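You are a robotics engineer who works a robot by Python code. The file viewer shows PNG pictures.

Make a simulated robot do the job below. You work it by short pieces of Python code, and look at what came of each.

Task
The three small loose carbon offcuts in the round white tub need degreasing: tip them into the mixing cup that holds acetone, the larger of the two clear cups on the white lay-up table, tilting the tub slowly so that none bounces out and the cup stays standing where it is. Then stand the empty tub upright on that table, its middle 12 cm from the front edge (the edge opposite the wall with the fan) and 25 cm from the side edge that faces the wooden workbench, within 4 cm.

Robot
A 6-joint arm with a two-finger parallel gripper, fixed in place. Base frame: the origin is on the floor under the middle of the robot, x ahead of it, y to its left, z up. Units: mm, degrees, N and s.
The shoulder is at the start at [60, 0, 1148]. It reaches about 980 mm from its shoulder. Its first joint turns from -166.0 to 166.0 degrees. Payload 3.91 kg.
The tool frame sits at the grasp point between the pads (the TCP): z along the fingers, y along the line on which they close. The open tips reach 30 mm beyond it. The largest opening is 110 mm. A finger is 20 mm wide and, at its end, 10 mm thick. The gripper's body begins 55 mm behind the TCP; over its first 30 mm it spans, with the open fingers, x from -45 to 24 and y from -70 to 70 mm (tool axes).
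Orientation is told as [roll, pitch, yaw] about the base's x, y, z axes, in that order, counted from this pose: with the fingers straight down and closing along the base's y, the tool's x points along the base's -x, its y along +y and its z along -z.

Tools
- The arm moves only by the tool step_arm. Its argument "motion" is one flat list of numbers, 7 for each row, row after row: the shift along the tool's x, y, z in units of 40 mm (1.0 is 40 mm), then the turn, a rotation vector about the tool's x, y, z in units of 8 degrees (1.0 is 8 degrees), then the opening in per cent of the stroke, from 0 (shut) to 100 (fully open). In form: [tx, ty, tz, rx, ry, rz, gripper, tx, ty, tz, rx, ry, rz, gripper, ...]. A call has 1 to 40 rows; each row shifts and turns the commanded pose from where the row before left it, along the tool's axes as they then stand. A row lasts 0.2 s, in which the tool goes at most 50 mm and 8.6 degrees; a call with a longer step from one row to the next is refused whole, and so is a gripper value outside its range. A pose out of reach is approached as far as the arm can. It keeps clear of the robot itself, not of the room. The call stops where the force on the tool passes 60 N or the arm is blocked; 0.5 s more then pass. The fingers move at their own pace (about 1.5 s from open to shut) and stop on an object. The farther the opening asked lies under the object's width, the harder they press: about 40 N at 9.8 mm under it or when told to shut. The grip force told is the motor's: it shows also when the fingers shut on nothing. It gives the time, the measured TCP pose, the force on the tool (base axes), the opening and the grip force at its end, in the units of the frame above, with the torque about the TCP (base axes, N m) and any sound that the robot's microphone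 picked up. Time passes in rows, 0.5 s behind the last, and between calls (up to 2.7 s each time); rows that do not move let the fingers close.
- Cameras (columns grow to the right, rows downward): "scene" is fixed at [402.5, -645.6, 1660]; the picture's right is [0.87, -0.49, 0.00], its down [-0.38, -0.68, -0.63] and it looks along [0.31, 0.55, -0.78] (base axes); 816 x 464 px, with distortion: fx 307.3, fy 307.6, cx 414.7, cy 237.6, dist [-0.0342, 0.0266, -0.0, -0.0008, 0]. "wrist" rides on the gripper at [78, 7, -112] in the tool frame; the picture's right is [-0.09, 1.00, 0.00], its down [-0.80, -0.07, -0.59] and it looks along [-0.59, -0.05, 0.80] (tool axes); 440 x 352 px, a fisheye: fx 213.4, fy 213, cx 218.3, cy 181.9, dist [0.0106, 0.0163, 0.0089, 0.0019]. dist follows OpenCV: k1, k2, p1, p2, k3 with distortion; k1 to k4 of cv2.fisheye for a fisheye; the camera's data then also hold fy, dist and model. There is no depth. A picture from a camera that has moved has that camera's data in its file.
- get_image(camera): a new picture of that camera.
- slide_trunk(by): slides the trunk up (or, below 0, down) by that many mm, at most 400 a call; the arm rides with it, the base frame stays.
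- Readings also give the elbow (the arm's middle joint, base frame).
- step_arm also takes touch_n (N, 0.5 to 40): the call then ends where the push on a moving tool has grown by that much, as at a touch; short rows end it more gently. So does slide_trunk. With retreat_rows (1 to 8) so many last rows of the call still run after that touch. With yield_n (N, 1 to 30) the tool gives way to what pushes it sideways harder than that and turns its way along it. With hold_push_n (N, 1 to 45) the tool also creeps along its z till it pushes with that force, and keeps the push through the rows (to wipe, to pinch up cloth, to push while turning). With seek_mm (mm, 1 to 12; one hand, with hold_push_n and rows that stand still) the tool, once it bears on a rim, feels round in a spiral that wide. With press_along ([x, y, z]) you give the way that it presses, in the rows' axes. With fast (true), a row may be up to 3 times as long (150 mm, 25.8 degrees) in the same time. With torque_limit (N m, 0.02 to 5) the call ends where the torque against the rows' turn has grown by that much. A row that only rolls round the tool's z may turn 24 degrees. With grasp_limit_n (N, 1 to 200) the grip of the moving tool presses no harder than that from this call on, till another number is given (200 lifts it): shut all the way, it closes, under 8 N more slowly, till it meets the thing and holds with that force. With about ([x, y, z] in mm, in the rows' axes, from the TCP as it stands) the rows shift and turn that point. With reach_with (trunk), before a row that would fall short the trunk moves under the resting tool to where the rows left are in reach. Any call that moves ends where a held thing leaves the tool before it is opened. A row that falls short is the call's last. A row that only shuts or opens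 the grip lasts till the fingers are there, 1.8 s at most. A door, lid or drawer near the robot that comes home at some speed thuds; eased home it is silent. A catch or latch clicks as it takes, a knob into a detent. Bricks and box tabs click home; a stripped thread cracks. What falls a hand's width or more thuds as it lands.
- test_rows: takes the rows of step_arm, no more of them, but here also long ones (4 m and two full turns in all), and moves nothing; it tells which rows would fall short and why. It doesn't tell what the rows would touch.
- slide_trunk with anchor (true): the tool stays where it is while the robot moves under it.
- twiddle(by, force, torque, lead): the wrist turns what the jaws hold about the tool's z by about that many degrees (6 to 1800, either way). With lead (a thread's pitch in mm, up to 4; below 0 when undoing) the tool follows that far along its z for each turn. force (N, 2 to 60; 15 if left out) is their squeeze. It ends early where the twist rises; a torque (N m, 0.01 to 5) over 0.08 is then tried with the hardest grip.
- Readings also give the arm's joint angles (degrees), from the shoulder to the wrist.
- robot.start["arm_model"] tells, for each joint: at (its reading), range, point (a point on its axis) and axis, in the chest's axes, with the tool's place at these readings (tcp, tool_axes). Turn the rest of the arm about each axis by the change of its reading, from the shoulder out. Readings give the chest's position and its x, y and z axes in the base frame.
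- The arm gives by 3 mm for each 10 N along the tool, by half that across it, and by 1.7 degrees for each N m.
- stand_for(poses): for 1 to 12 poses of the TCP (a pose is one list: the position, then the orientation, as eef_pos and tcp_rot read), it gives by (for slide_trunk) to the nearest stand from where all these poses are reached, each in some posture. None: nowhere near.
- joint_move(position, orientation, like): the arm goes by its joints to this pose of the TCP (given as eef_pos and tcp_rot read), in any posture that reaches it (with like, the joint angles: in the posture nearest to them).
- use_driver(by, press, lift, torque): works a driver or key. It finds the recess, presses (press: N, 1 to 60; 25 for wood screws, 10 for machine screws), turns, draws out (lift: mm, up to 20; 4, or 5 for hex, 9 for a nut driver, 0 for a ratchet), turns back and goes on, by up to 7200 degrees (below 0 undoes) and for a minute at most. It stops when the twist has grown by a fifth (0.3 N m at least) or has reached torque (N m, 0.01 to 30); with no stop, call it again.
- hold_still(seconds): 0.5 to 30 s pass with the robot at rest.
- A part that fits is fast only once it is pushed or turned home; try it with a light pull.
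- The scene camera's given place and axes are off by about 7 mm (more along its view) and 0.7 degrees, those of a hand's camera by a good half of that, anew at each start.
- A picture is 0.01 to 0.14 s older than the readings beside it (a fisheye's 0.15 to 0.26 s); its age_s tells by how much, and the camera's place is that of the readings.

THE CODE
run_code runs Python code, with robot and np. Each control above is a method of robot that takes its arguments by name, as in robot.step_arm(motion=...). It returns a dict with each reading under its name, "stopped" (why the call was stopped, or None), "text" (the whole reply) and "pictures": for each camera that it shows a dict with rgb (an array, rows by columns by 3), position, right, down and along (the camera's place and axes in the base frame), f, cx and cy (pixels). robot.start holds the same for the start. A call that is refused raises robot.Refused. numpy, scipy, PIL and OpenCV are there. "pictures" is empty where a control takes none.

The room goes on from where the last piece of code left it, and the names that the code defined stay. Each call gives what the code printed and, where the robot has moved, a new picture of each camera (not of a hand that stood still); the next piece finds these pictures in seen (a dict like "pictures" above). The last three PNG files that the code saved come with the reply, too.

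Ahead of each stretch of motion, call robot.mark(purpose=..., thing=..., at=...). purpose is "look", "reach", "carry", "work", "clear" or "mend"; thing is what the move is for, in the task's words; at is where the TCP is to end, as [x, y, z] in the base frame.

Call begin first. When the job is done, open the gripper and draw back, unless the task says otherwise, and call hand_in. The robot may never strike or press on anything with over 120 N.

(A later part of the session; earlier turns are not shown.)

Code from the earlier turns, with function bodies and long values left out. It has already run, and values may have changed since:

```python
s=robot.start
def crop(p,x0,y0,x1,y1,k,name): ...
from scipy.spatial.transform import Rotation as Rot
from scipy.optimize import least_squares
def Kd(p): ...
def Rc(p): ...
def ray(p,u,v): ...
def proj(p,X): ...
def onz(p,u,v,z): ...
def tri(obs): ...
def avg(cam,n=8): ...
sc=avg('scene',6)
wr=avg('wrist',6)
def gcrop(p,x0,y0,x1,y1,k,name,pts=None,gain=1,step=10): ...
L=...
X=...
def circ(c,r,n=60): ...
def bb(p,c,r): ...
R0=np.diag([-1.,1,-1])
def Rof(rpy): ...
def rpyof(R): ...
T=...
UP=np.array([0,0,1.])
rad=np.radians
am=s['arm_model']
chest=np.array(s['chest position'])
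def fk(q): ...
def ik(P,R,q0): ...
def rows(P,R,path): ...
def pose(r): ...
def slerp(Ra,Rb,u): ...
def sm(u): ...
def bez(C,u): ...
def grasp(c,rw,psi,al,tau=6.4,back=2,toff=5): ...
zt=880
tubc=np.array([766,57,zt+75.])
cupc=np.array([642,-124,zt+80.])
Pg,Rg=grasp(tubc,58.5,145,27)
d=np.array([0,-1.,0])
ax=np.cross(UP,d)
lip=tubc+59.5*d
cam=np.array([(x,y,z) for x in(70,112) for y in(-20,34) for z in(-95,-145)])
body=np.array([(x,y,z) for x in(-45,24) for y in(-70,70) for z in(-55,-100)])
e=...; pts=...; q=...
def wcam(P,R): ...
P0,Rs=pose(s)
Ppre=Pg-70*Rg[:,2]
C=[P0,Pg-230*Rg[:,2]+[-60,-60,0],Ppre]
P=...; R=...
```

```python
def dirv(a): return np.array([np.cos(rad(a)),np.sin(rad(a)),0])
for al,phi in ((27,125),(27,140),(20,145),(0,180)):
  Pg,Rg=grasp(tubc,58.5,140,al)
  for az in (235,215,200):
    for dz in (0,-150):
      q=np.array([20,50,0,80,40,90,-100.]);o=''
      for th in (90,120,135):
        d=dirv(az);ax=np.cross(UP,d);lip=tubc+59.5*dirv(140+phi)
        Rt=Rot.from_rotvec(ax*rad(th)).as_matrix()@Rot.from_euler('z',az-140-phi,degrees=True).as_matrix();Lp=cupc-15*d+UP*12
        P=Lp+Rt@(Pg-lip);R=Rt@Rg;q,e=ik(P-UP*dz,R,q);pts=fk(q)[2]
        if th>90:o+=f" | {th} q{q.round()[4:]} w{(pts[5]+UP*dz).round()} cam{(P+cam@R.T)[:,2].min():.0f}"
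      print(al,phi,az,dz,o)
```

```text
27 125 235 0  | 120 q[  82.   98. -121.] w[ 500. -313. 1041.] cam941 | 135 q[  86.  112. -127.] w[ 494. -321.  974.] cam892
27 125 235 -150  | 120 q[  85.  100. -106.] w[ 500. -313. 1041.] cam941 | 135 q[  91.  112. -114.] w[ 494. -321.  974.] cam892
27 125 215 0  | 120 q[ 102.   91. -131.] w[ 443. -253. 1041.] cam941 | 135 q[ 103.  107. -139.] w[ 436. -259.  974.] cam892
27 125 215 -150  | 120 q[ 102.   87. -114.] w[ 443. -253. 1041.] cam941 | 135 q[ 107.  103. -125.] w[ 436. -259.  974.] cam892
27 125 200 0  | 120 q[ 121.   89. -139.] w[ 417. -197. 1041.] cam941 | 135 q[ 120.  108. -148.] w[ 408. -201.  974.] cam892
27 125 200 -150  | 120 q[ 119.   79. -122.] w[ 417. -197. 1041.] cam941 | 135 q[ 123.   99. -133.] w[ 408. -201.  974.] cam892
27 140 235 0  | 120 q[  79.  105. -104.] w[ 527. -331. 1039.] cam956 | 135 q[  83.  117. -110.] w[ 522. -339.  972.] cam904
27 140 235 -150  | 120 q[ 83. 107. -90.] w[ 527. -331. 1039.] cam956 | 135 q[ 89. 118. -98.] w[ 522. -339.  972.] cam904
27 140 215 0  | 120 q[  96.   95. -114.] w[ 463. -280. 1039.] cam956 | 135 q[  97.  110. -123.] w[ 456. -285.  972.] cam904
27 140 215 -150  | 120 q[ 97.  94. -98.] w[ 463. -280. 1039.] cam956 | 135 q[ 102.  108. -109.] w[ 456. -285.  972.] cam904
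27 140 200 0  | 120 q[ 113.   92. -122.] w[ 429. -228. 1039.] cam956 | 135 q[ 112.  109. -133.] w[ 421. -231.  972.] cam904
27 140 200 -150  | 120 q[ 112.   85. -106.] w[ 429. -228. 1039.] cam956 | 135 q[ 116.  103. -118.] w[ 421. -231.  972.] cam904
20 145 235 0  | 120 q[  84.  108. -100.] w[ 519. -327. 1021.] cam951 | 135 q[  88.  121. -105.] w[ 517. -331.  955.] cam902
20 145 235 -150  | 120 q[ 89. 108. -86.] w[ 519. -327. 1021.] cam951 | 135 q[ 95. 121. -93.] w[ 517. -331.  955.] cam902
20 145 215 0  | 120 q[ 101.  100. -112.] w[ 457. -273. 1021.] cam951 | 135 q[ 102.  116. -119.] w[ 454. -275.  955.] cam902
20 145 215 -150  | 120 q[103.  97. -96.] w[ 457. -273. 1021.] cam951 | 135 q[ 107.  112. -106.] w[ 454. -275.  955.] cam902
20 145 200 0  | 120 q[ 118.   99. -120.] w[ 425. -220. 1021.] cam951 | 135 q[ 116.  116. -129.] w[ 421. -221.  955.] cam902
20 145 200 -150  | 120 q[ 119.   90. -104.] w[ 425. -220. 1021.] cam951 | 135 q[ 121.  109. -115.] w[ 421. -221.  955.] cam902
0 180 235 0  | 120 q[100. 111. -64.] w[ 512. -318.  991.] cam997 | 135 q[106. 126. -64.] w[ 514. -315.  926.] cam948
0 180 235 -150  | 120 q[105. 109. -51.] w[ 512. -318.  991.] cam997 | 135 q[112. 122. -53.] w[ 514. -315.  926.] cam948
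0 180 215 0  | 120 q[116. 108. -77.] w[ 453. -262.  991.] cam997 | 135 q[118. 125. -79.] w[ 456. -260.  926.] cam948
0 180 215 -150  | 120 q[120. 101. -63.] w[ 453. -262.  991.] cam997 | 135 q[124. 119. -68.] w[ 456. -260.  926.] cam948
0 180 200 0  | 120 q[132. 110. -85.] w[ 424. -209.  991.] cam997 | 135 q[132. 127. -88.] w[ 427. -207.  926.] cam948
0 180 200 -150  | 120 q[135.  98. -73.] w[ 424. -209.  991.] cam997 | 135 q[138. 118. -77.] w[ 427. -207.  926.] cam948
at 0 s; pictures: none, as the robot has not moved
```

```python
Pg,Rg=grasp(tubc,58.5,140,27)
P1=np.array([665,55,1135.])
w=wcam(P1,Rg);print(bb(w,cupc,37).round(),bb(w,tubc,60).round())
N=18
path=[(bez([P0,[520,-70,1265],P1],sm(i/N)),slerp(Rs,Rg,sm(i/N)),100-55*sm(i/N)) for i in range(1,N+1)]
m=rows(P0,Rs,path)
print(np.linalg.norm(np.array(m).reshape(-1,7)[:,:3],axis=1).max()*40)
print(robot.test_rows(motion=m)['text'])
robot.mark(purpose='reach',thing='round white tub',at=[float(x) for x in Pg])
r=robot.step_arm(motion=m);print(r['text'],rpyof(Rg))
w1=avg('wrist',4)
gcrop(w1,0,0,440,260,3,'a.png',np.r_[proj(w1,circ(cupc,37)),proj(w1,circ(tubc,59.7))],step=20)
```

```text
[145. 189.  49.  92.] [157. 229. 167. 239.]
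45.979335255215474
every row is in reach
time: 4.1
eef_pos: [664.5, 54.4, 1133.2]
tcp_rot: [-7.4, 26.9, 46.7]
ft_force: [0.5, 1.3, 0.1]
ft_torque: [0.02, -0.01, 0.0]
gripper_width: 50.0
grasp_force: 0.0
joint angles: [-12.2, 43.7, 0.0, 67.1, -21.0, 87.9, -32.1]
elbow: [356.6, 63.7, 1407.3]
joints allow a turn about the tool's z of: [200.0, -140.0]
trunk travel left (down, up): [-573.0, 37.0]
chest position: [-1.1, 0.0, 1148.3]
chest axes: [[1.0, -0.0002, -0.0001], [0.0002, 1.0, -0.0001], [0.0001, 0.0001, 1.0]] [-7.17516644 26.8182094  46.74930651]
at 4 s; pictures: scene, wrist, a.png
```

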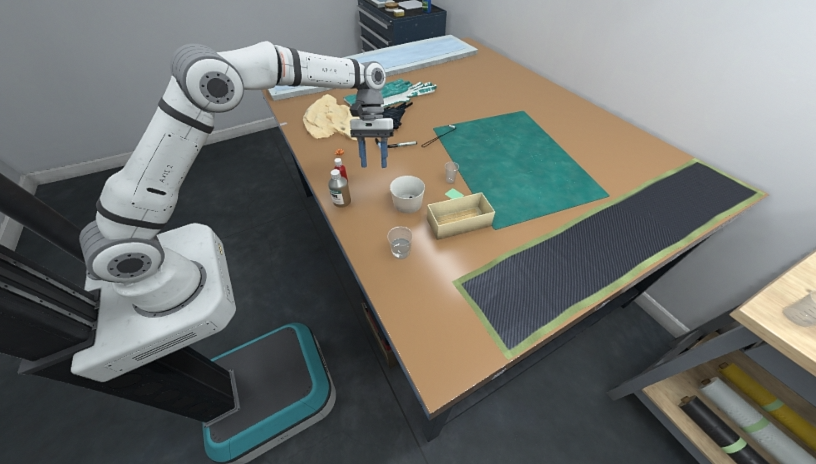

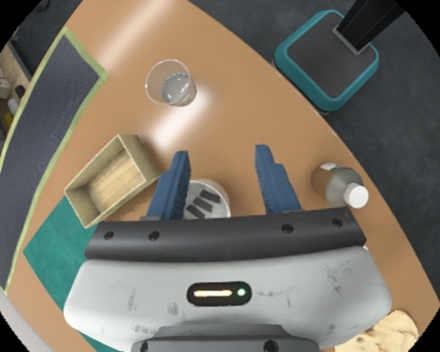

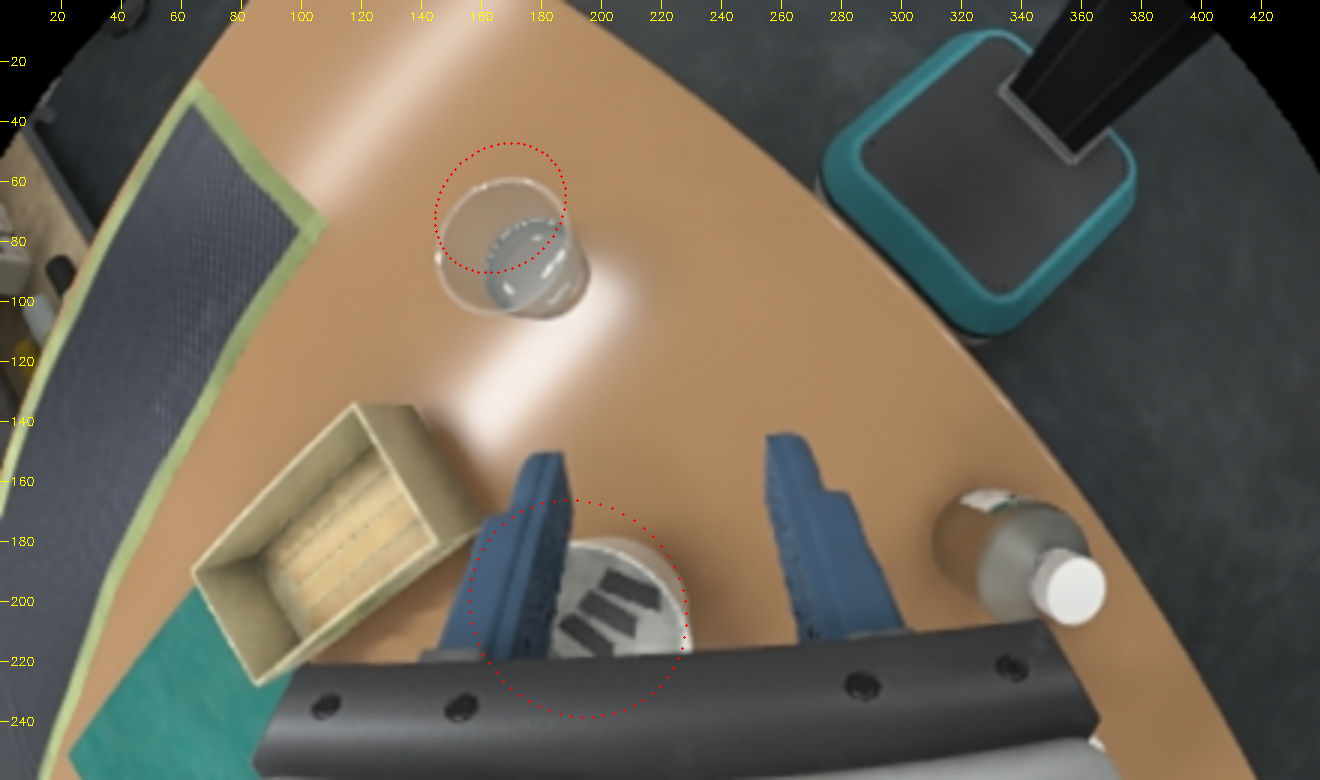

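```python
r1=r; sc1=avg('scene',4)
gcrop(w1,50,15,210,125,8,'a.png',gain=1.3)
gcrop(w1,10,125,240,260,6,'b.png')
gcrop(sc1,345,110,505,245,8,'c.png')
```

```text
at 4 s; pictures: a.png, b.png, c.png
```

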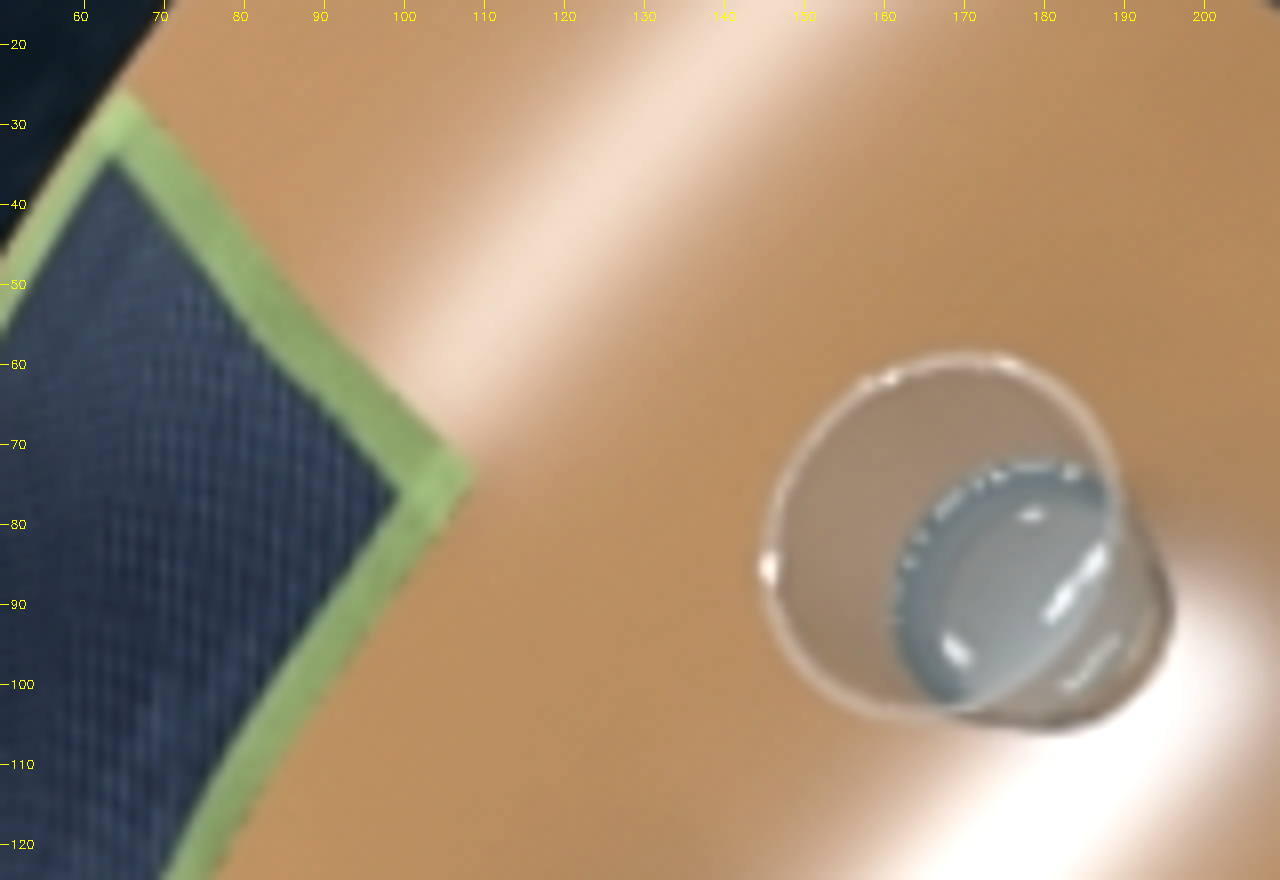

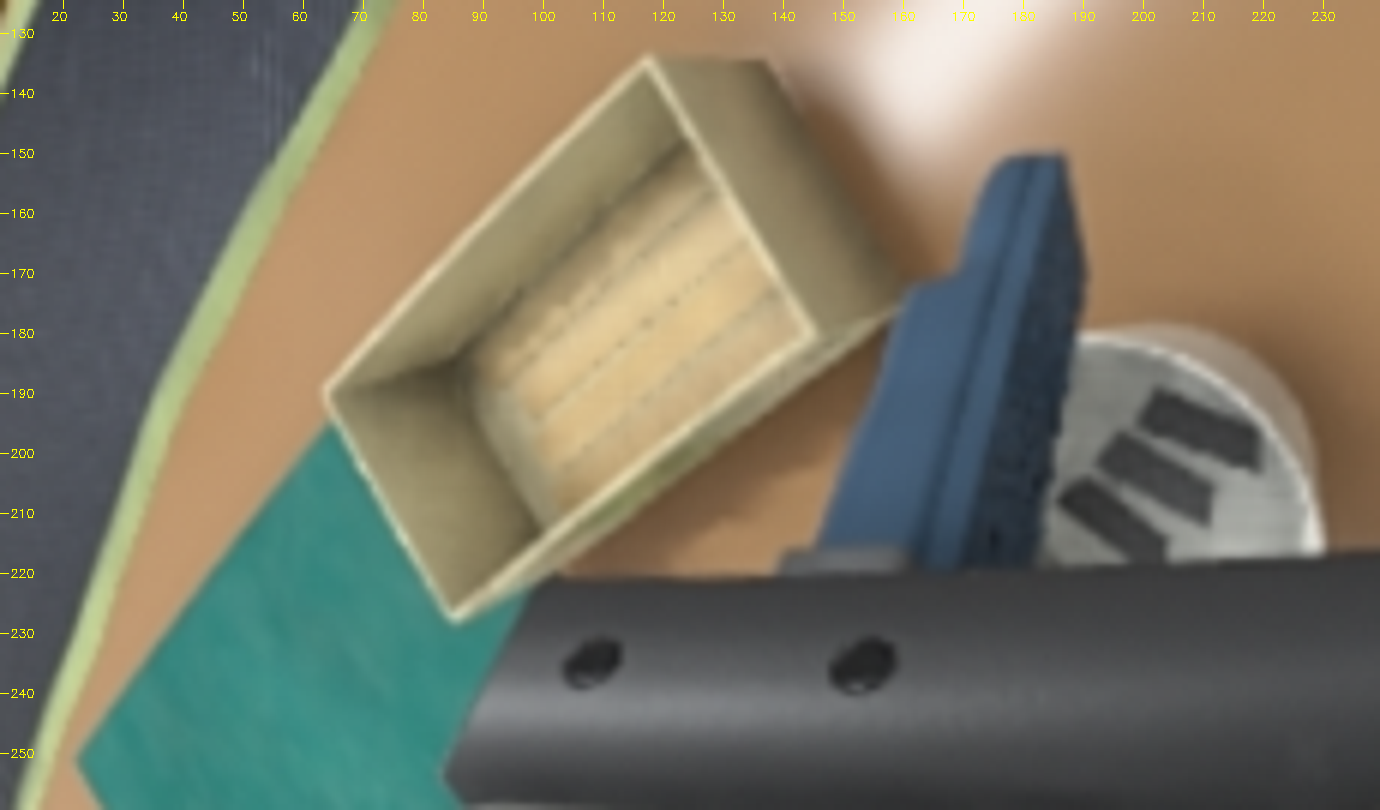

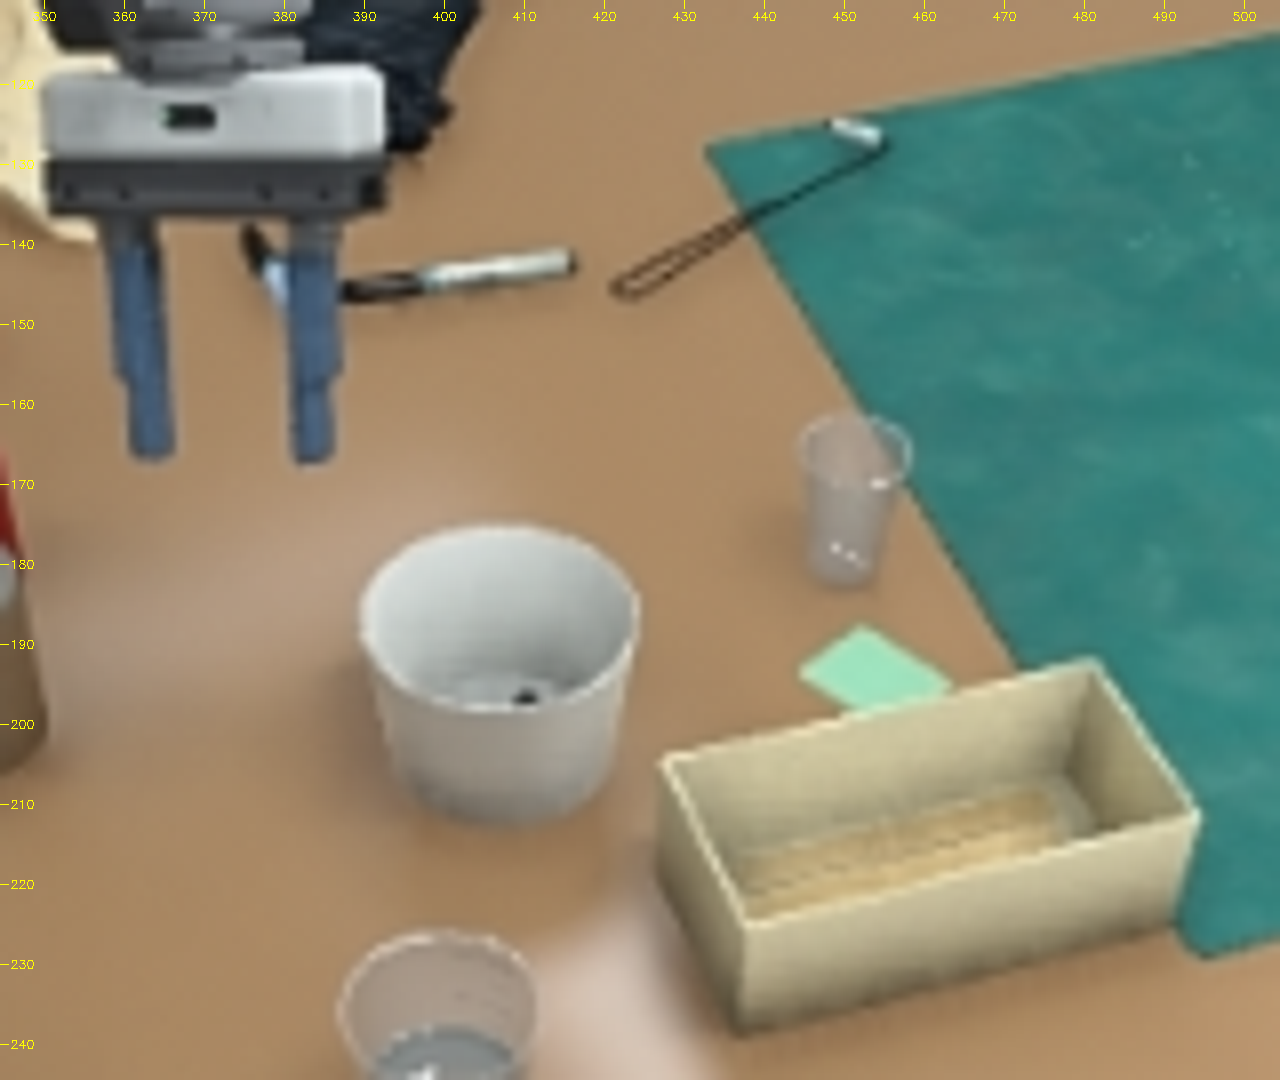

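```python
def corr(p,x):
    q=dict(p);M=Rc(p);q['position']=p['position']+M.T@x[:3]
    M2=Rot.from_rotvec(rad(x[3:6])).as_matrix()@M
    q['right'],q['down'],q['along']=M2;return q
V={'s':sc,'w0':wr,'w1':w1}
OB={k:{'s':a,'w0':b} for k,(a,b) in L.items() if k!='cuprim'}
OB['tapeO1']['w1']=(109.2,73.6);OB['tapeI1']['w1']=(100,76.2);OB['tapeO2']['w1']=(65,25.3);OB['tapeI2']['w1']=(63.4,33.4)
OB['cap1']['w1']=(357.5,196.2)
OB['b1']={'s':(438,225),'w1':(117.5,134.6)};OB['b2']={'s':(427.9,204.8),'w1':(144.8,180.2)}
OB['b3']={'s':(481,192.3),'w1':(85.4,227.4)};OB['b4']={'s':(493.8,211.3),'w1':(64,190.2)}
OB['tapemat']={'s':(609,195.5),'w1':(22,251)}
# points fixed on the hand: (view, base point, pixel)
def tp(r,x): P,R=pose(r);return P+R@np.array(x,float)
FIX=[('w1',tp(r1,(10,-25,30)),(187,149.7),1.5),('w1',tp(r1,(10,25,30)),(255,144.8),1.5),('w0',tp(s,(10,55,30)),(292.5,143),2),
('s',tp(r1,(10,30,30)),(363.3,167),.7),('s',tp(r1,(10,-30,30)),(383.5,167.5),.7)]
# circle edge pixels
CE=[('w1','tubr',[(192,179.6),(200,180.7),(210,184.6),(220,193),(226,202),(230.3,214)]),
    ('w1','tubb',[(203,178.2),(213,180.2),(222,186),(227,194)])]
BB=[('s','tubr',[389.4,424.6,175,198.5]),('s','tubb',[393.2,421.8,None,212.6]),
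('s','cupr',[386.7,411.8,225.8,245.3]),('s','cupb',[391,409.5,None,259]),
('w1','cupr',[144.6,189.5,58.4,104.6]),('w1','cupb',[None,196.3,None,106]),
('w0','cupr',[269.3,292.7,None,208.5]),('w0','cupb',[268,None,177.3,None])]
names=list(OB)
def unpack(x):
    zt=x[12];t=x[13:18];c=x[18:23]
    CI={'tubr':([t[0],t[1],zt+t[2]],t[3]),'tubb':([t[0],t[1],zt],t[4]),'cupr':([c[0],c[1],zt+c[2]],c[3]),'cupb':([c[0],c[1],zt],c[4])}
    return {k:corr(p,x[:6] if k[0]=='s' else x[6:12]) for k,p in V.items()},zt,CI
def res(x):
    W,zt,CI=unpack(x);o=list(x[:3]/[5,5,9])+list(x[3:6]/.5)+list(x[6:9]/3)+list(x[9:12]/.3)
    for i,k in enumerate(names):
        X=x[23+3*i:26+3*i]
        for v,uv in OB[k].items(): o+=list((proj(W[v],X)[0]-uv)/.5)
        if k.startswith('tape'): o.append((X[2]-zt-1)/1)
    for v,X,uv,sg in FIX:o+=list((proj(W[v],X)[0]-uv)/sg)
    for v,k,b in BB:
        o+=[(a-c)/.5 for a,c in zip(bb(W[v],*CI[k]),b) if c is not None]
    for v,k,px in CE:
        c,rr=CI[k];o+=[(np.linalg.norm(onz(W[v],u,w,c[2])-c)-rr)/.8 for u,w in px]
    return np.array(o)
def solve():
    global names,X,zt,CI,W
    names=list(OB)
    x0=np.r_[np.zeros(12),870,770,65,75,60,52,645,-115,80,37,29,np.ravel([tri([(V[v],*uv) for v,uv in OB[k].items()])[0] for k in names])]
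    f=least_squares(res,x0);X=f.x;W,zt,CI=unpack(X)
    sd=np.sqrt(np.diag(np.linalg.inv(f.jac.T@f.jac)))
    np.set_printoptions(suppress=True,linewidth=160)
    print(X[:12].round(2),'\n',X[12:23].round(1),'\n',sd[12:23].round(1),'rms',f.fun.std(),np.abs(f.fun).max())
    return f
f=solve()
for i,k in enumerate(names):print(k,X[23+3*i:26+3*i].round(1))
print(f.fun.round(1))
print([onz(W['s'],u,v,zt).round() for u,v in [(429.7,413.5),(400,354),(328,220),(257,82),(768,194),(540,342)]])
for st in ([(202.5,189),(220.5,196),(219,203.5),(199,195.5)],[(196,196),(212.5,206),(210.5,212.5),(192,202)],[(190.5,203.5),(204.5,214.5),(185.5,208.5)]):
    print([onz(W['w1'],u,v,zt+4).round() for u,v in st])
```

```text
[ 0.53 -2.29 -0.79 -0.59 -0.31 -0.03 -2.41 -4.04 -2.87  0.13  0.24 -0.06] 
 [ 878.   779.8   69.1   79.7   61.1   51.   655.2 -113.7   82.3   38.3   27.9] 
 [1.6 1.3 1.  2.1 0.7 0.9 1.1 1.  1.4 0.4 0.6] rms 0.4815044746103444 1.4086419696851635
tapeO1 [ 734.6 -284.1  879.3]
tapeI1 [ 754.9 -305.2  878.7]
tapeO2 [ 731.3 -544.2  878.4]
tapeI2 [ 750.  -525.7  878.7]
orange [672.8 482.8 883.9]
cap1 [ 575.6  193.5 1013.2]
cap2 [615.3 294.7 981.9]
rag [775.9 540.8 876.8]
pen1 [837.  400.1 885.3]
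pen2 [865.2 420.1 884.8]
b1 [ 782.8 -126.6  948.1]
b2 [802.9 -32.5 945.4]
b3 [993.5 -70.2 946.1]
b4 [ 974.4 -163.8  946.7]
tapemat [1463.9 -266.3  879.1]
[ 0.1 -0.5 -0.1 -1.2 -0.6 -0.1 -0.8 -1.3 -1.   0.4  0.8 -0.2 -0.4  0.4 -0.7  0.6  0.5  0.5  0.3  0.3  0.1  1.1 -0.3 -0.5 -0.4 -0.2 -0.4  0.1  0.2  1.  -0.4
 -0.5 -0.6 -0.1 -0.2 -0.3  0.4  0.  -0.2 -0.3 -0.  -0.1 -0.1 -0.1  0.2  0.2  0.2  0.1  0.1 -0.   0.   0.4  0.4  0.3 -0.1 -0.5 -0.4 -0.3  0.   0.   0.   0.
 -0.  -0.3 -0.2 -0.2  0.  -0.   0.  -0.   0.  -0.   0.  -0.  -0.1  0.1 -0.1  0.1  0.1 -0.1  0.1 -0.1  0.1  0.1  0.2  0.   0.1 -0.3 -0.6 -1.3 -0.9 -0.2  0.7
 -0.7 -0.5 -1.2 -0.6 -0.3  0.4 -0.   0.3  0.3 -0.8  1.2  0.   1.4 -0.7 -0.1  1.4 -0.5 -0.3  0.2  0.3 -0.  -0.8  0.9  0.4 -0.1 -0.4 -0.6 -0.1  0.1  0.1  0.3
  0.6 -0.1 -0.6  0.2 -0.4  0.   0.7 -0.4]
[array([ 500., -550.,  878.]), array([ 504., -398.,  878.]), array([500., 130., 878.]), array([ 503., 1358.,  878.]), array([1988., -551.,  878.]), array([ 835., -551.,  878.])]
[array([759.,  47., 882.]), array([743.,  80., 882.]), array([755.,  89., 882.]), array([773.,  51., 882.])]
[array([778.,  48., 882.]), array([768.,  84., 882.]), array([780.,  91., 882.]), array([793.,  51., 882.])]
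[array([797.,  51., 882.]), array([792.,  86., 882.]), array([813.,  51., 882.])]
at 4 s; pictures: none, as the robot has not moved
```

```python
tubc=np.array(CI['tubr'][0]);cupc=np.array(CI['cupr'][0])
Pg,Rg=grasp(tubc,59.3,140,27,tau=7,back=2,toff=5)
gdir=np.cos(rad(7))*UP+np.sin(rad(7))*dirv(140)
Ppre=Pg+52*gdir
P,R=pose(r1);N=9
path=[(bez([P,Ppre+55*gdir,Ppre],sm(i/N)),slerp(R,Rg,sm(i/N)),45-13*sm(i/N)) for i in range(1,N+1)]
m=rows(P,R,path);t=robot.test_rows(motion=m)['text'];print(t,Pg,Ppre)
assert 'every row' in t
robot.mark(purpose='reach',thing='round white tub',at=[float(x) for x in Pg])
r2=robot.step_arm(motion=m);print(r2['text'])
w2=avg('wrist',4);w=corr(w2,X[6:12])
gcrop(w2,70,40,290,230,6,'a.png',np.r_[proj(w,circ(*CI['tubr'])),proj(w,circ(*CI['tubb']))])
```

```text
every row is in reach [737.96775347 111.90509956 959.38372892] [ 733.11317214  115.97857696 1010.9961288 ]
time: 6.8
eef_pos: [732.0, 117.5, 1010.4]
tcp_rot: [-7.6, 27.1, 46.5]
ft_force: [0.4, -0.2, 0.5]
ft_torque: [-0.04, -0.02, -0.01]
gripper_width: 36.0
grasp_force: 0.2
joint angles: [-15.8, 66.2, 0.0, 42.3, -20.1, 91.4, -29.4]
elbow: [425.4, 108.4, 1272.9]
joints allow a turn about the tool's z of: [200.0, -140.0]
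trunk travel left (down, up): [-573.0, 37.0]
chest position: [-0.9, -0.1, 1148.3]
chest axes: [[1.0, -0.0001, -0.0003], [0.0001, 1.0, -0.0001], [0.0003, 0.0001, 1.0]]
at 7 s; pictures: scene, wrist, a.png
```

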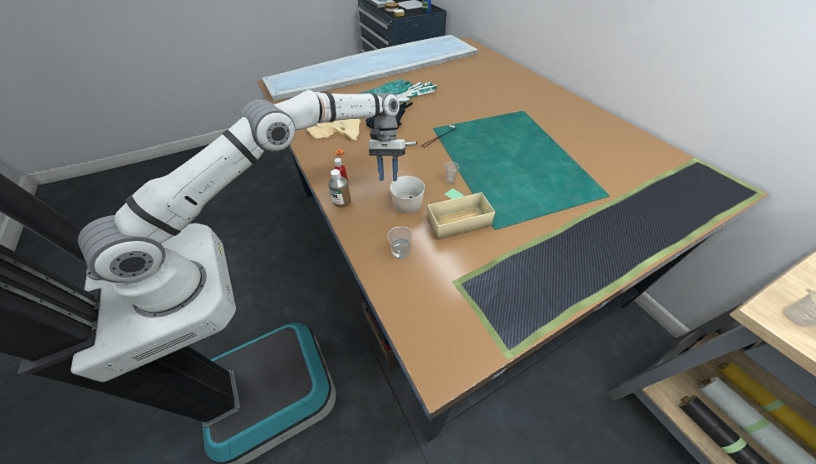

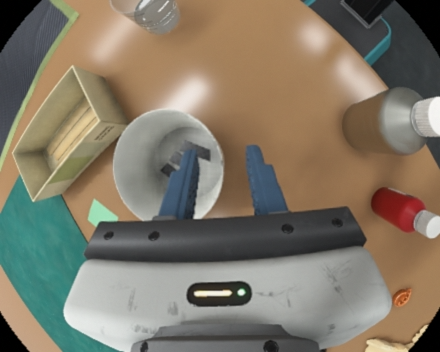

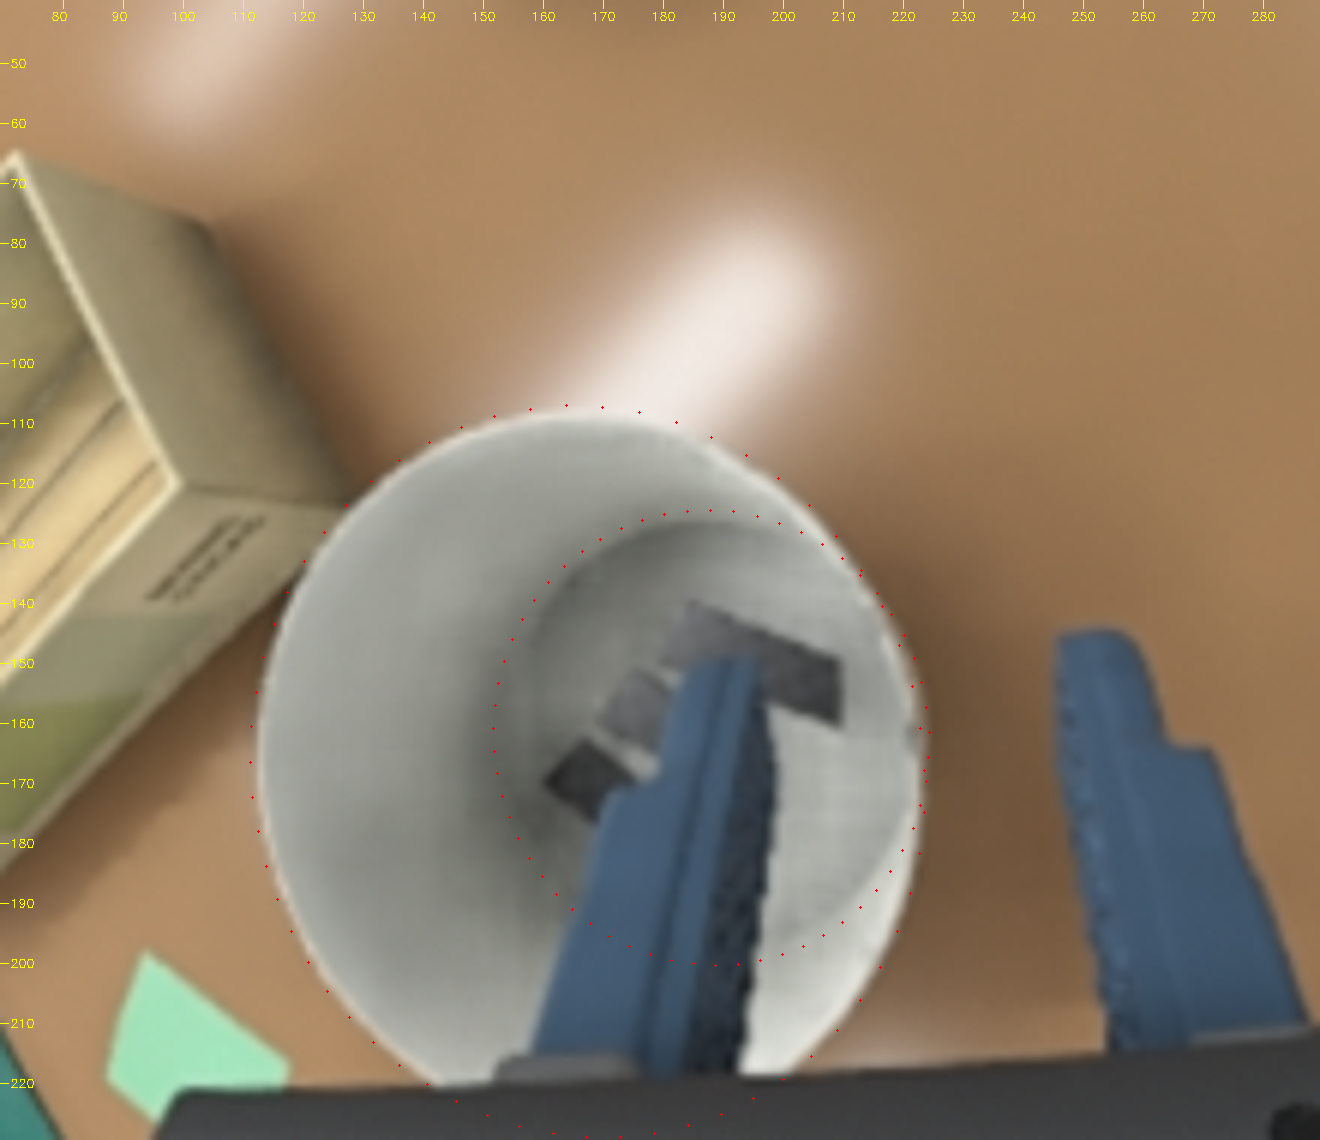

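```python
V['w2']=w2
OB['b1']['w2']=(72.3,65.5);OB['b2']['w2']=(98.8,120)
BB.append(('w2','tubr',[112,223.5,107.8,None]))
CE.append(('w2','tubr',[(141.5,220),(201,217.7),(127.5,124),(199,120),(121.5,199.5),(215.5,200)]))
FIX+= [('w2',tp(r2,(10,-18,30)),(196,149),1.5),('w2',tp(r2,(10,18,30)),(245.5,145),1.5)]
f=solve()
tubc=np.array(CI['tubr'][0]);cupc=np.array(CI['cupr'][0]);RT=CI['tubr'][1]
Pg,Rg=grasp(tubc,RT-1.8,140,27,tau=7,back=2,toff=5);print(Pg)
P,R=pose(r2);N=8
path=[(P+(Pg-P)*sm(i/N),slerp(R,Rg,sm(i/N)),32-14*sm(i/N)) for i in range(1,N+1)]
r3=robot.step_arm(motion=rows(P,R,path));print(r3['text'])
assert r3['stopped'] is None and np.linalg.norm(r3['ft_force'])<4 and np.linalg.norm(pose(r3)[0]-Pg)<4
w3=r3['pictures']['wrist'] if 'wrist' in r3['pictures'] else avg('wrist',1)
r4=robot.step_arm(motion=[0,0,0,0,0,0,0],grasp_limit_n=25);print(r4['text'])
w4=avg('wrist',3);w=corr(w4,X[6:12])
gcrop(w4,50,30,290,230,5,'a.png',np.r_[proj(w,circ(*CI['tubr'])),proj(w,circ(*CI['tubb']))])
w=corr(w3,X[6:12])
gcrop(w3,50,30,290,230,5,'b.png',np.r_[proj(w,circ(*CI['tubr'])),proj(w,circ(*CI['tubb']))])
```

```text
[ 0.62 -2.4  -0.13 -0.57 -0.29 -0.03 -2.19 -3.68 -2.57  0.08  0.23 -0.06] 
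 [ 877.8  779.7   69.3   78.7   60.7   51.1  655.1 -113.5   82.1   38.3   27.9] 
 [1.6 0.8 0.6 1.4 0.4 0.6 0.9 0.8 1.3 0.4 0.6] rms 0.5022499069639641 1.5046562743024954
[738.21755707 111.83518673 958.2716509 ]
time: 8.6
eef_pos: [737.7, 110.0, 959.8]
tcp_rot: [-7.8, 26.3, 46.4]
ft_force: [0.5, -0.9, 0.2]
ft_torque: [0.0, 0.01, 0.01]
gripper_width: 20.6
grasp_force: 0.0
joint angles: [-15.2, 70.3, 0.0, 42.1, -20.1, 86.9, -28.4]
elbow: [438.4, 101.4, 1247.1]
joints allow a turn about the tool's z of: [200.0, -140.0]
trunk travel left (down, up): [-573.0, 37.0]
chest position: [-1.0, -0.1, 1148.3]
chest axes: [[1.0, -0.0001, -0.0002], [0.0001, 1.0, 0.0], [0.0002, 0.0, 1.0]]
time: 10.2
eef_pos: [738.6, 109.7, 959.8]
tcp_rot: [-7.7, 26.3, 46.4]
ft_force: [-0.3, -0.6, 1.1]
mean force: [-0.2, 0.04, 0.47]
ft_torque: [0.01, 0.0, -0.02]
gripper_width: 4.6
grasp_force: 24.3
joint angles: [-15.1, 70.4, 0.0, 41.7, -20.1, 87.1, -28.6]
elbow: [435.5, 101.9, 1246.4]
joints allow a turn about the tool's z of: [200.0, -140.0]
trunk travel left (down, up): [-573.0, 37.0]
chest position: [-1.0, 0.0, 1148.3]
chest axes: [[1.0, -0.0001, -0.0002], [0.0001, 1.0, -0.0001], [0.0002, 0.0001, 1.0]]
at 10 s; pictures: scene, wrist, a.png, b.png
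```

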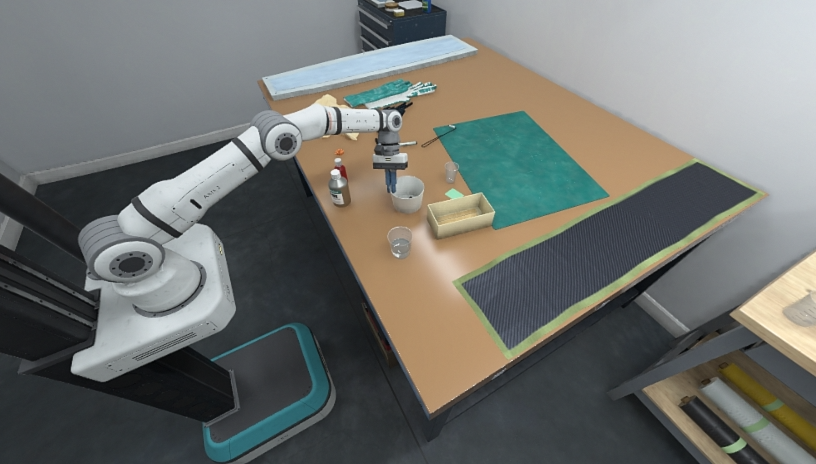

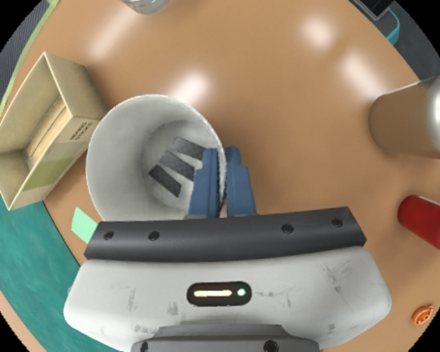

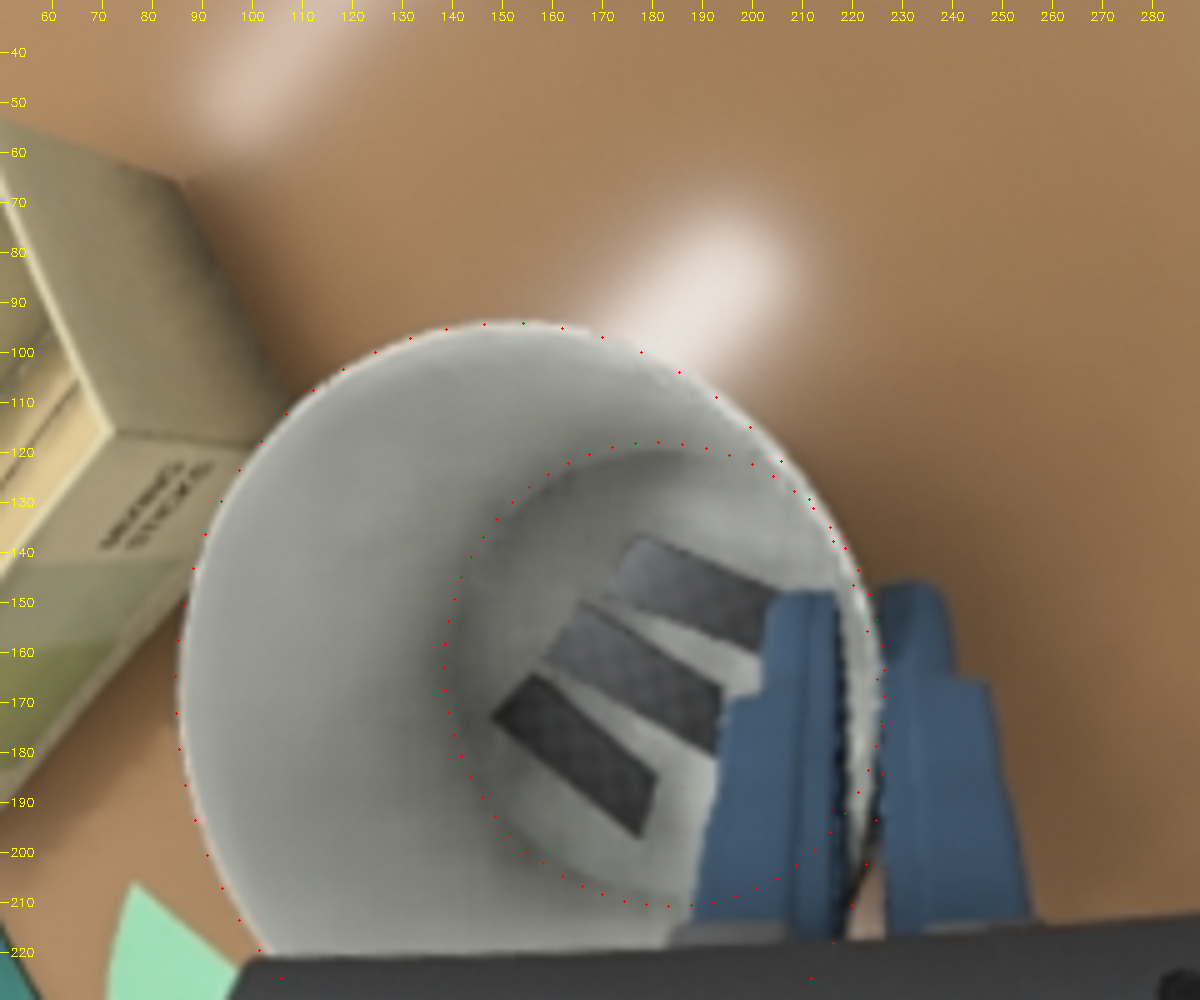

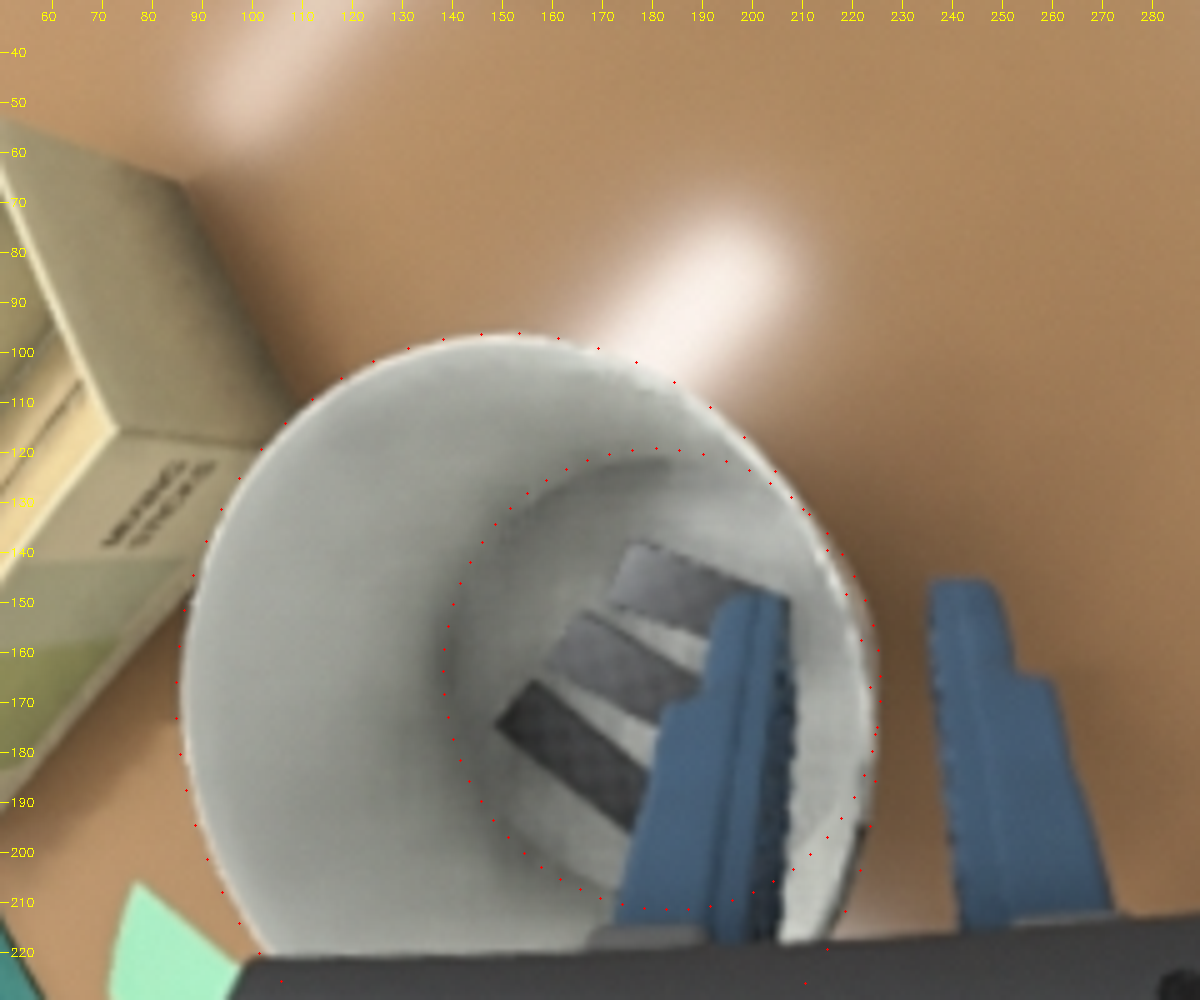

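```python
P4,R4=pose(r4);HT=X[15];RB=X[17];RCUP=CI['cupr'][1]
Pt=P4-tubc;Rtool=R4.copy()      # tool in the tub's frame (origin: middle of the rim)
LIPAZ=280;AZ=215;d=dirv(AZ);ax=np.cross(UP,d);lipT=(RT-1)*dirv(LIPAZ)
def Rz(a):return Rot.from_euler('z',a,degrees=True).as_matrix()
def Rtub(th,yaw=AZ-LIPAZ):return Rz(yaw)@Rot.from_rotvec(np.cross(UP,dirv(LIPAZ))*rad(th)).as_matrix()
def tool(c,M):return c+M@Pt,M@Rtool
def pourc(th,back,h,lat=0):
    M=Rtub(th);return cupc-back*d+h*UP+lat*ax-M@lipT,M
tubpts=np.vstack([circ([0,0,-HT*k],RT+(RB-RT)*k,90) for k in np.linspace(0,1,20)]+[circ([0,0,-HT],r_,60) for r_ in(10,20,30,40)])
cuppts=np.vstack([circ(cupc-UP*82*k,RCUP-10*k,120) for k in np.linspace(0,1,10)])
bc=[X[23+3*names.index(k):26+3*names.index(k)] for k in('b1','b2','b3','b4')]
boxpts=np.vstack([np.linspace(bc[i],bc[(i+1)%4],40) for i in range(4)])
from scipy.spatial import cKDTree
kc,kb=cKDTree(cuppts),cKDTree(boxpts)
def grid(a,b,c):return np.array([(x,y,z) for x in np.linspace(*a,6) for y in np.linspace(*b,8) for z in np.linspace(*c,6)])
hand=np.vstack([grid((30,112),(-20,34),(-95,-145)),grid((-45,24),(-70,70),(-55,-100)),grid((-10,10),(-20,20),(-55,30)),grid((-50,50),(-50,50),(-110,-260))])
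def check(cs,q):
    for c,M in cs:
        P,R=tool(c,M);T=c+tubpts@M.T;H=P+hand@R.T;q,e=ik(P,R,q)
        print(P.round(),q.round(),f'e{e:.0f} tub: cup {kc.query(T)[0].min():.0f} box {kb.query(T)[0].min():.0f} table {T[:,2].min()-zt:.0f} | hand: cup {kc.query(H)[0].min():.0f} table {H[:,2].min()-zt:.0f}')
cE,ME=pourc(15,22,78);N=18
cs=[(bez([tubc,tubc+[0,0,85],[715,45,1055],cE],sm(i/N)),Rtub(15*sm((i/N-.55)/.45),(AZ-LIPAZ)*sm((i/N-.15)/.85))) for i in range(1,N+1)]
check(cs,r4['joint angles'])
m=rows(P4,R4,[(*tool(c,M),0) for c,M in cs]);t=robot.test_rows(motion=m)['text'];print(t)
assert 'every row' in t and min(kc.query(c+tubpts@M.T)[0].min() for c,M in cs)>10 and min(kb.query(c+tubpts@M.T)[0].min() for c,M in cs)>20
robot.mark(purpose='carry',thing='round white tub with the offcuts, to the mixing cup',at=[float(x) for x in tool(cE,ME)[0]])
r5=robot.step_arm(motion=m);print(r5['text'])
def tubpose(r):
    P,R=pose(r);M=R@Rtool.T;return P-M@Pt,M
def show(r,n=3):
    global wl,sl
    c,M=tubpose(r);wl=avg('wrist',n);sl=avg('scene',n)
    Q=np.r_[c+circ([0,0,0],RT)@M.T,c+circ([0,0,-HT],RB)@M.T,circ(cupc,RCUP)]
    gcrop(wl,20,0,280,230,5,'a.png',proj(corr(wl,X[6:12]),Q))
    gcrop(sl,330,150,470,290,7,'b.png',proj(corr(sl,X[:6]),Q))
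    rim=c+circ([0,0,0],RT-1,720)@M.T;lo=rim[rim[:,2].argmin()]-cupc
    print('tilt',np.degrees(np.arccos(M[2,2])).round(1),'lip along,lat,h',np.round([lo@d,lo@ax,lo[2]],1))
show(r5)
```

```text
[739. 110. 962.] [-15.  71.  -0.  41. -20.  87. -29.] e0 tub: cup 122 box 45 table 2 | hand: cup 173 table 51
[738. 110. 968.] [-15.  70.  -0.  41. -20.  88. -29.] e0 tub: cup 122 box 45 table 8 | hand: cup 172 table 57
[738. 109. 978.] [-15.  69.  -0.  42. -20.  88. -29.] e0 tub: cup 122 box 46 table 18 | hand: cup 171 table 66
[737. 109. 989.] [-15.  69.   0.  41. -20.  90. -28.] e0 tub: cup 122 box 47 table 29 | hand: cup 171 table 77
[ 735.  109. 1001.] [-15.  68.  -0.  40. -19.  92. -27.] e0 tub: cup 120 box 48 table 41 | hand: cup 171 table 89
[ 734.  109. 1012.] [-14.  68.  -0.  38. -18.  95. -24.] e0 tub: cup 116 box 48 table 53 | hand: cup 171 table 101
[ 732.  107. 1023.] [-14.  69.  -0.  36. -16.  98. -21.] e0 tub: cup 111 box 47 table 64 | hand: cup 170 table 112
[ 729.  103. 1033.] [-13.  69.   0.  34. -14. 101. -17.] e0 tub: cup 102 box 45 table 73 | hand: cup 168 table 122
[ 727.   97. 1041.] [-12.  69.   0.  32. -13. 103. -13.] e0 tub: cup 92 box 43 table 81 | hand: cup 164 table 129
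[ 725.   87. 1047.] [-11.  69.   0.  31. -10. 105.  -8.] e0 tub: cup 79 box 42 table 87 | hand: cup 158 table 135
[ 725.   75. 1052.] [ -9.  69.   0.  31.  -8. 106.  -3.] e0 tub: cup 66 box 41 table 91 | hand: cup 150 table 141
[ 725.   61. 1056.] [ -7.  68.  -0.  32.  -5. 105.   1.] e0 tub: cup 53 box 40 table 92 | hand: cup 141 table 145
[ 727.   44. 1060.] [ -4.  66.  -0.  35.  -2. 103.   4.] e0 tub: cup 40 box 39 table 92 | hand: cup 132 table 149
[ 729.   27. 1063.] [ -2.  64.  -0.  37.   1. 100.   7.] e0 tub: cup 30 box 39 table 91 | hand: cup 123 table 153
[ 732.   11. 1065.] [ 0. 63. -0. 40.  4. 97.  8.] e0 tub: cup 22 box 38 table 89 | hand: cup 115 table 155
[ 735.   -2. 1067.] [ 2. 61. -0. 42.  6. 95. 10.] e0 tub: cup 17 box 38 table 88 | hand: cup 110 table 157
[ 737.  -11. 1068.] [ 3. 60.  0. 43.  7. 93. 10.] e0 tub: cup 14 box 37 table 87 | hand: cup 106 table 157
[ 738.  -15. 1069.] [ 4. 60. -0. 44.  8. 92. 10.] e0 tub: cup 13 box 37 table 86 | hand: cup 105 table 158
every row is in reach
time: 12.3
eef_pos: [726.9, 98.4, 1039.8]
tcp_rot: [-7.9, 26.5, 24.0]
ft_force: [-0.3, 1.1, 0.1]
ft_torque: [0.0, 0.01, 0.02]
gripper_width: 0.2
grasp_force: 9.1
joint angles: [-12.4, 68.4, 0.0, 33.5, -13.2, 102.4, -13.5]
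elbow: [435.1, 81.8, 1260.4]
joints allow a turn about the tool's z of: [180.0, -150.0]
trunk travel left (down, up): [-573.0, 37.0]
chest position: [-0.9, -0.2, 1148.3]
chest axes: [[1.0, -0.0001, -0.0003], [0.0001, 1.0, 0.0001], [0.0003, -0.0001, 1.0]]
stopped in row 9: the held thing left the tool; the commanded pose is now the measured one
tilt 0.3 lip along,lat,h [-219.9 -106.4   76.5]
at 12 s; pictures: scene, wrist, a.png, b.png
```

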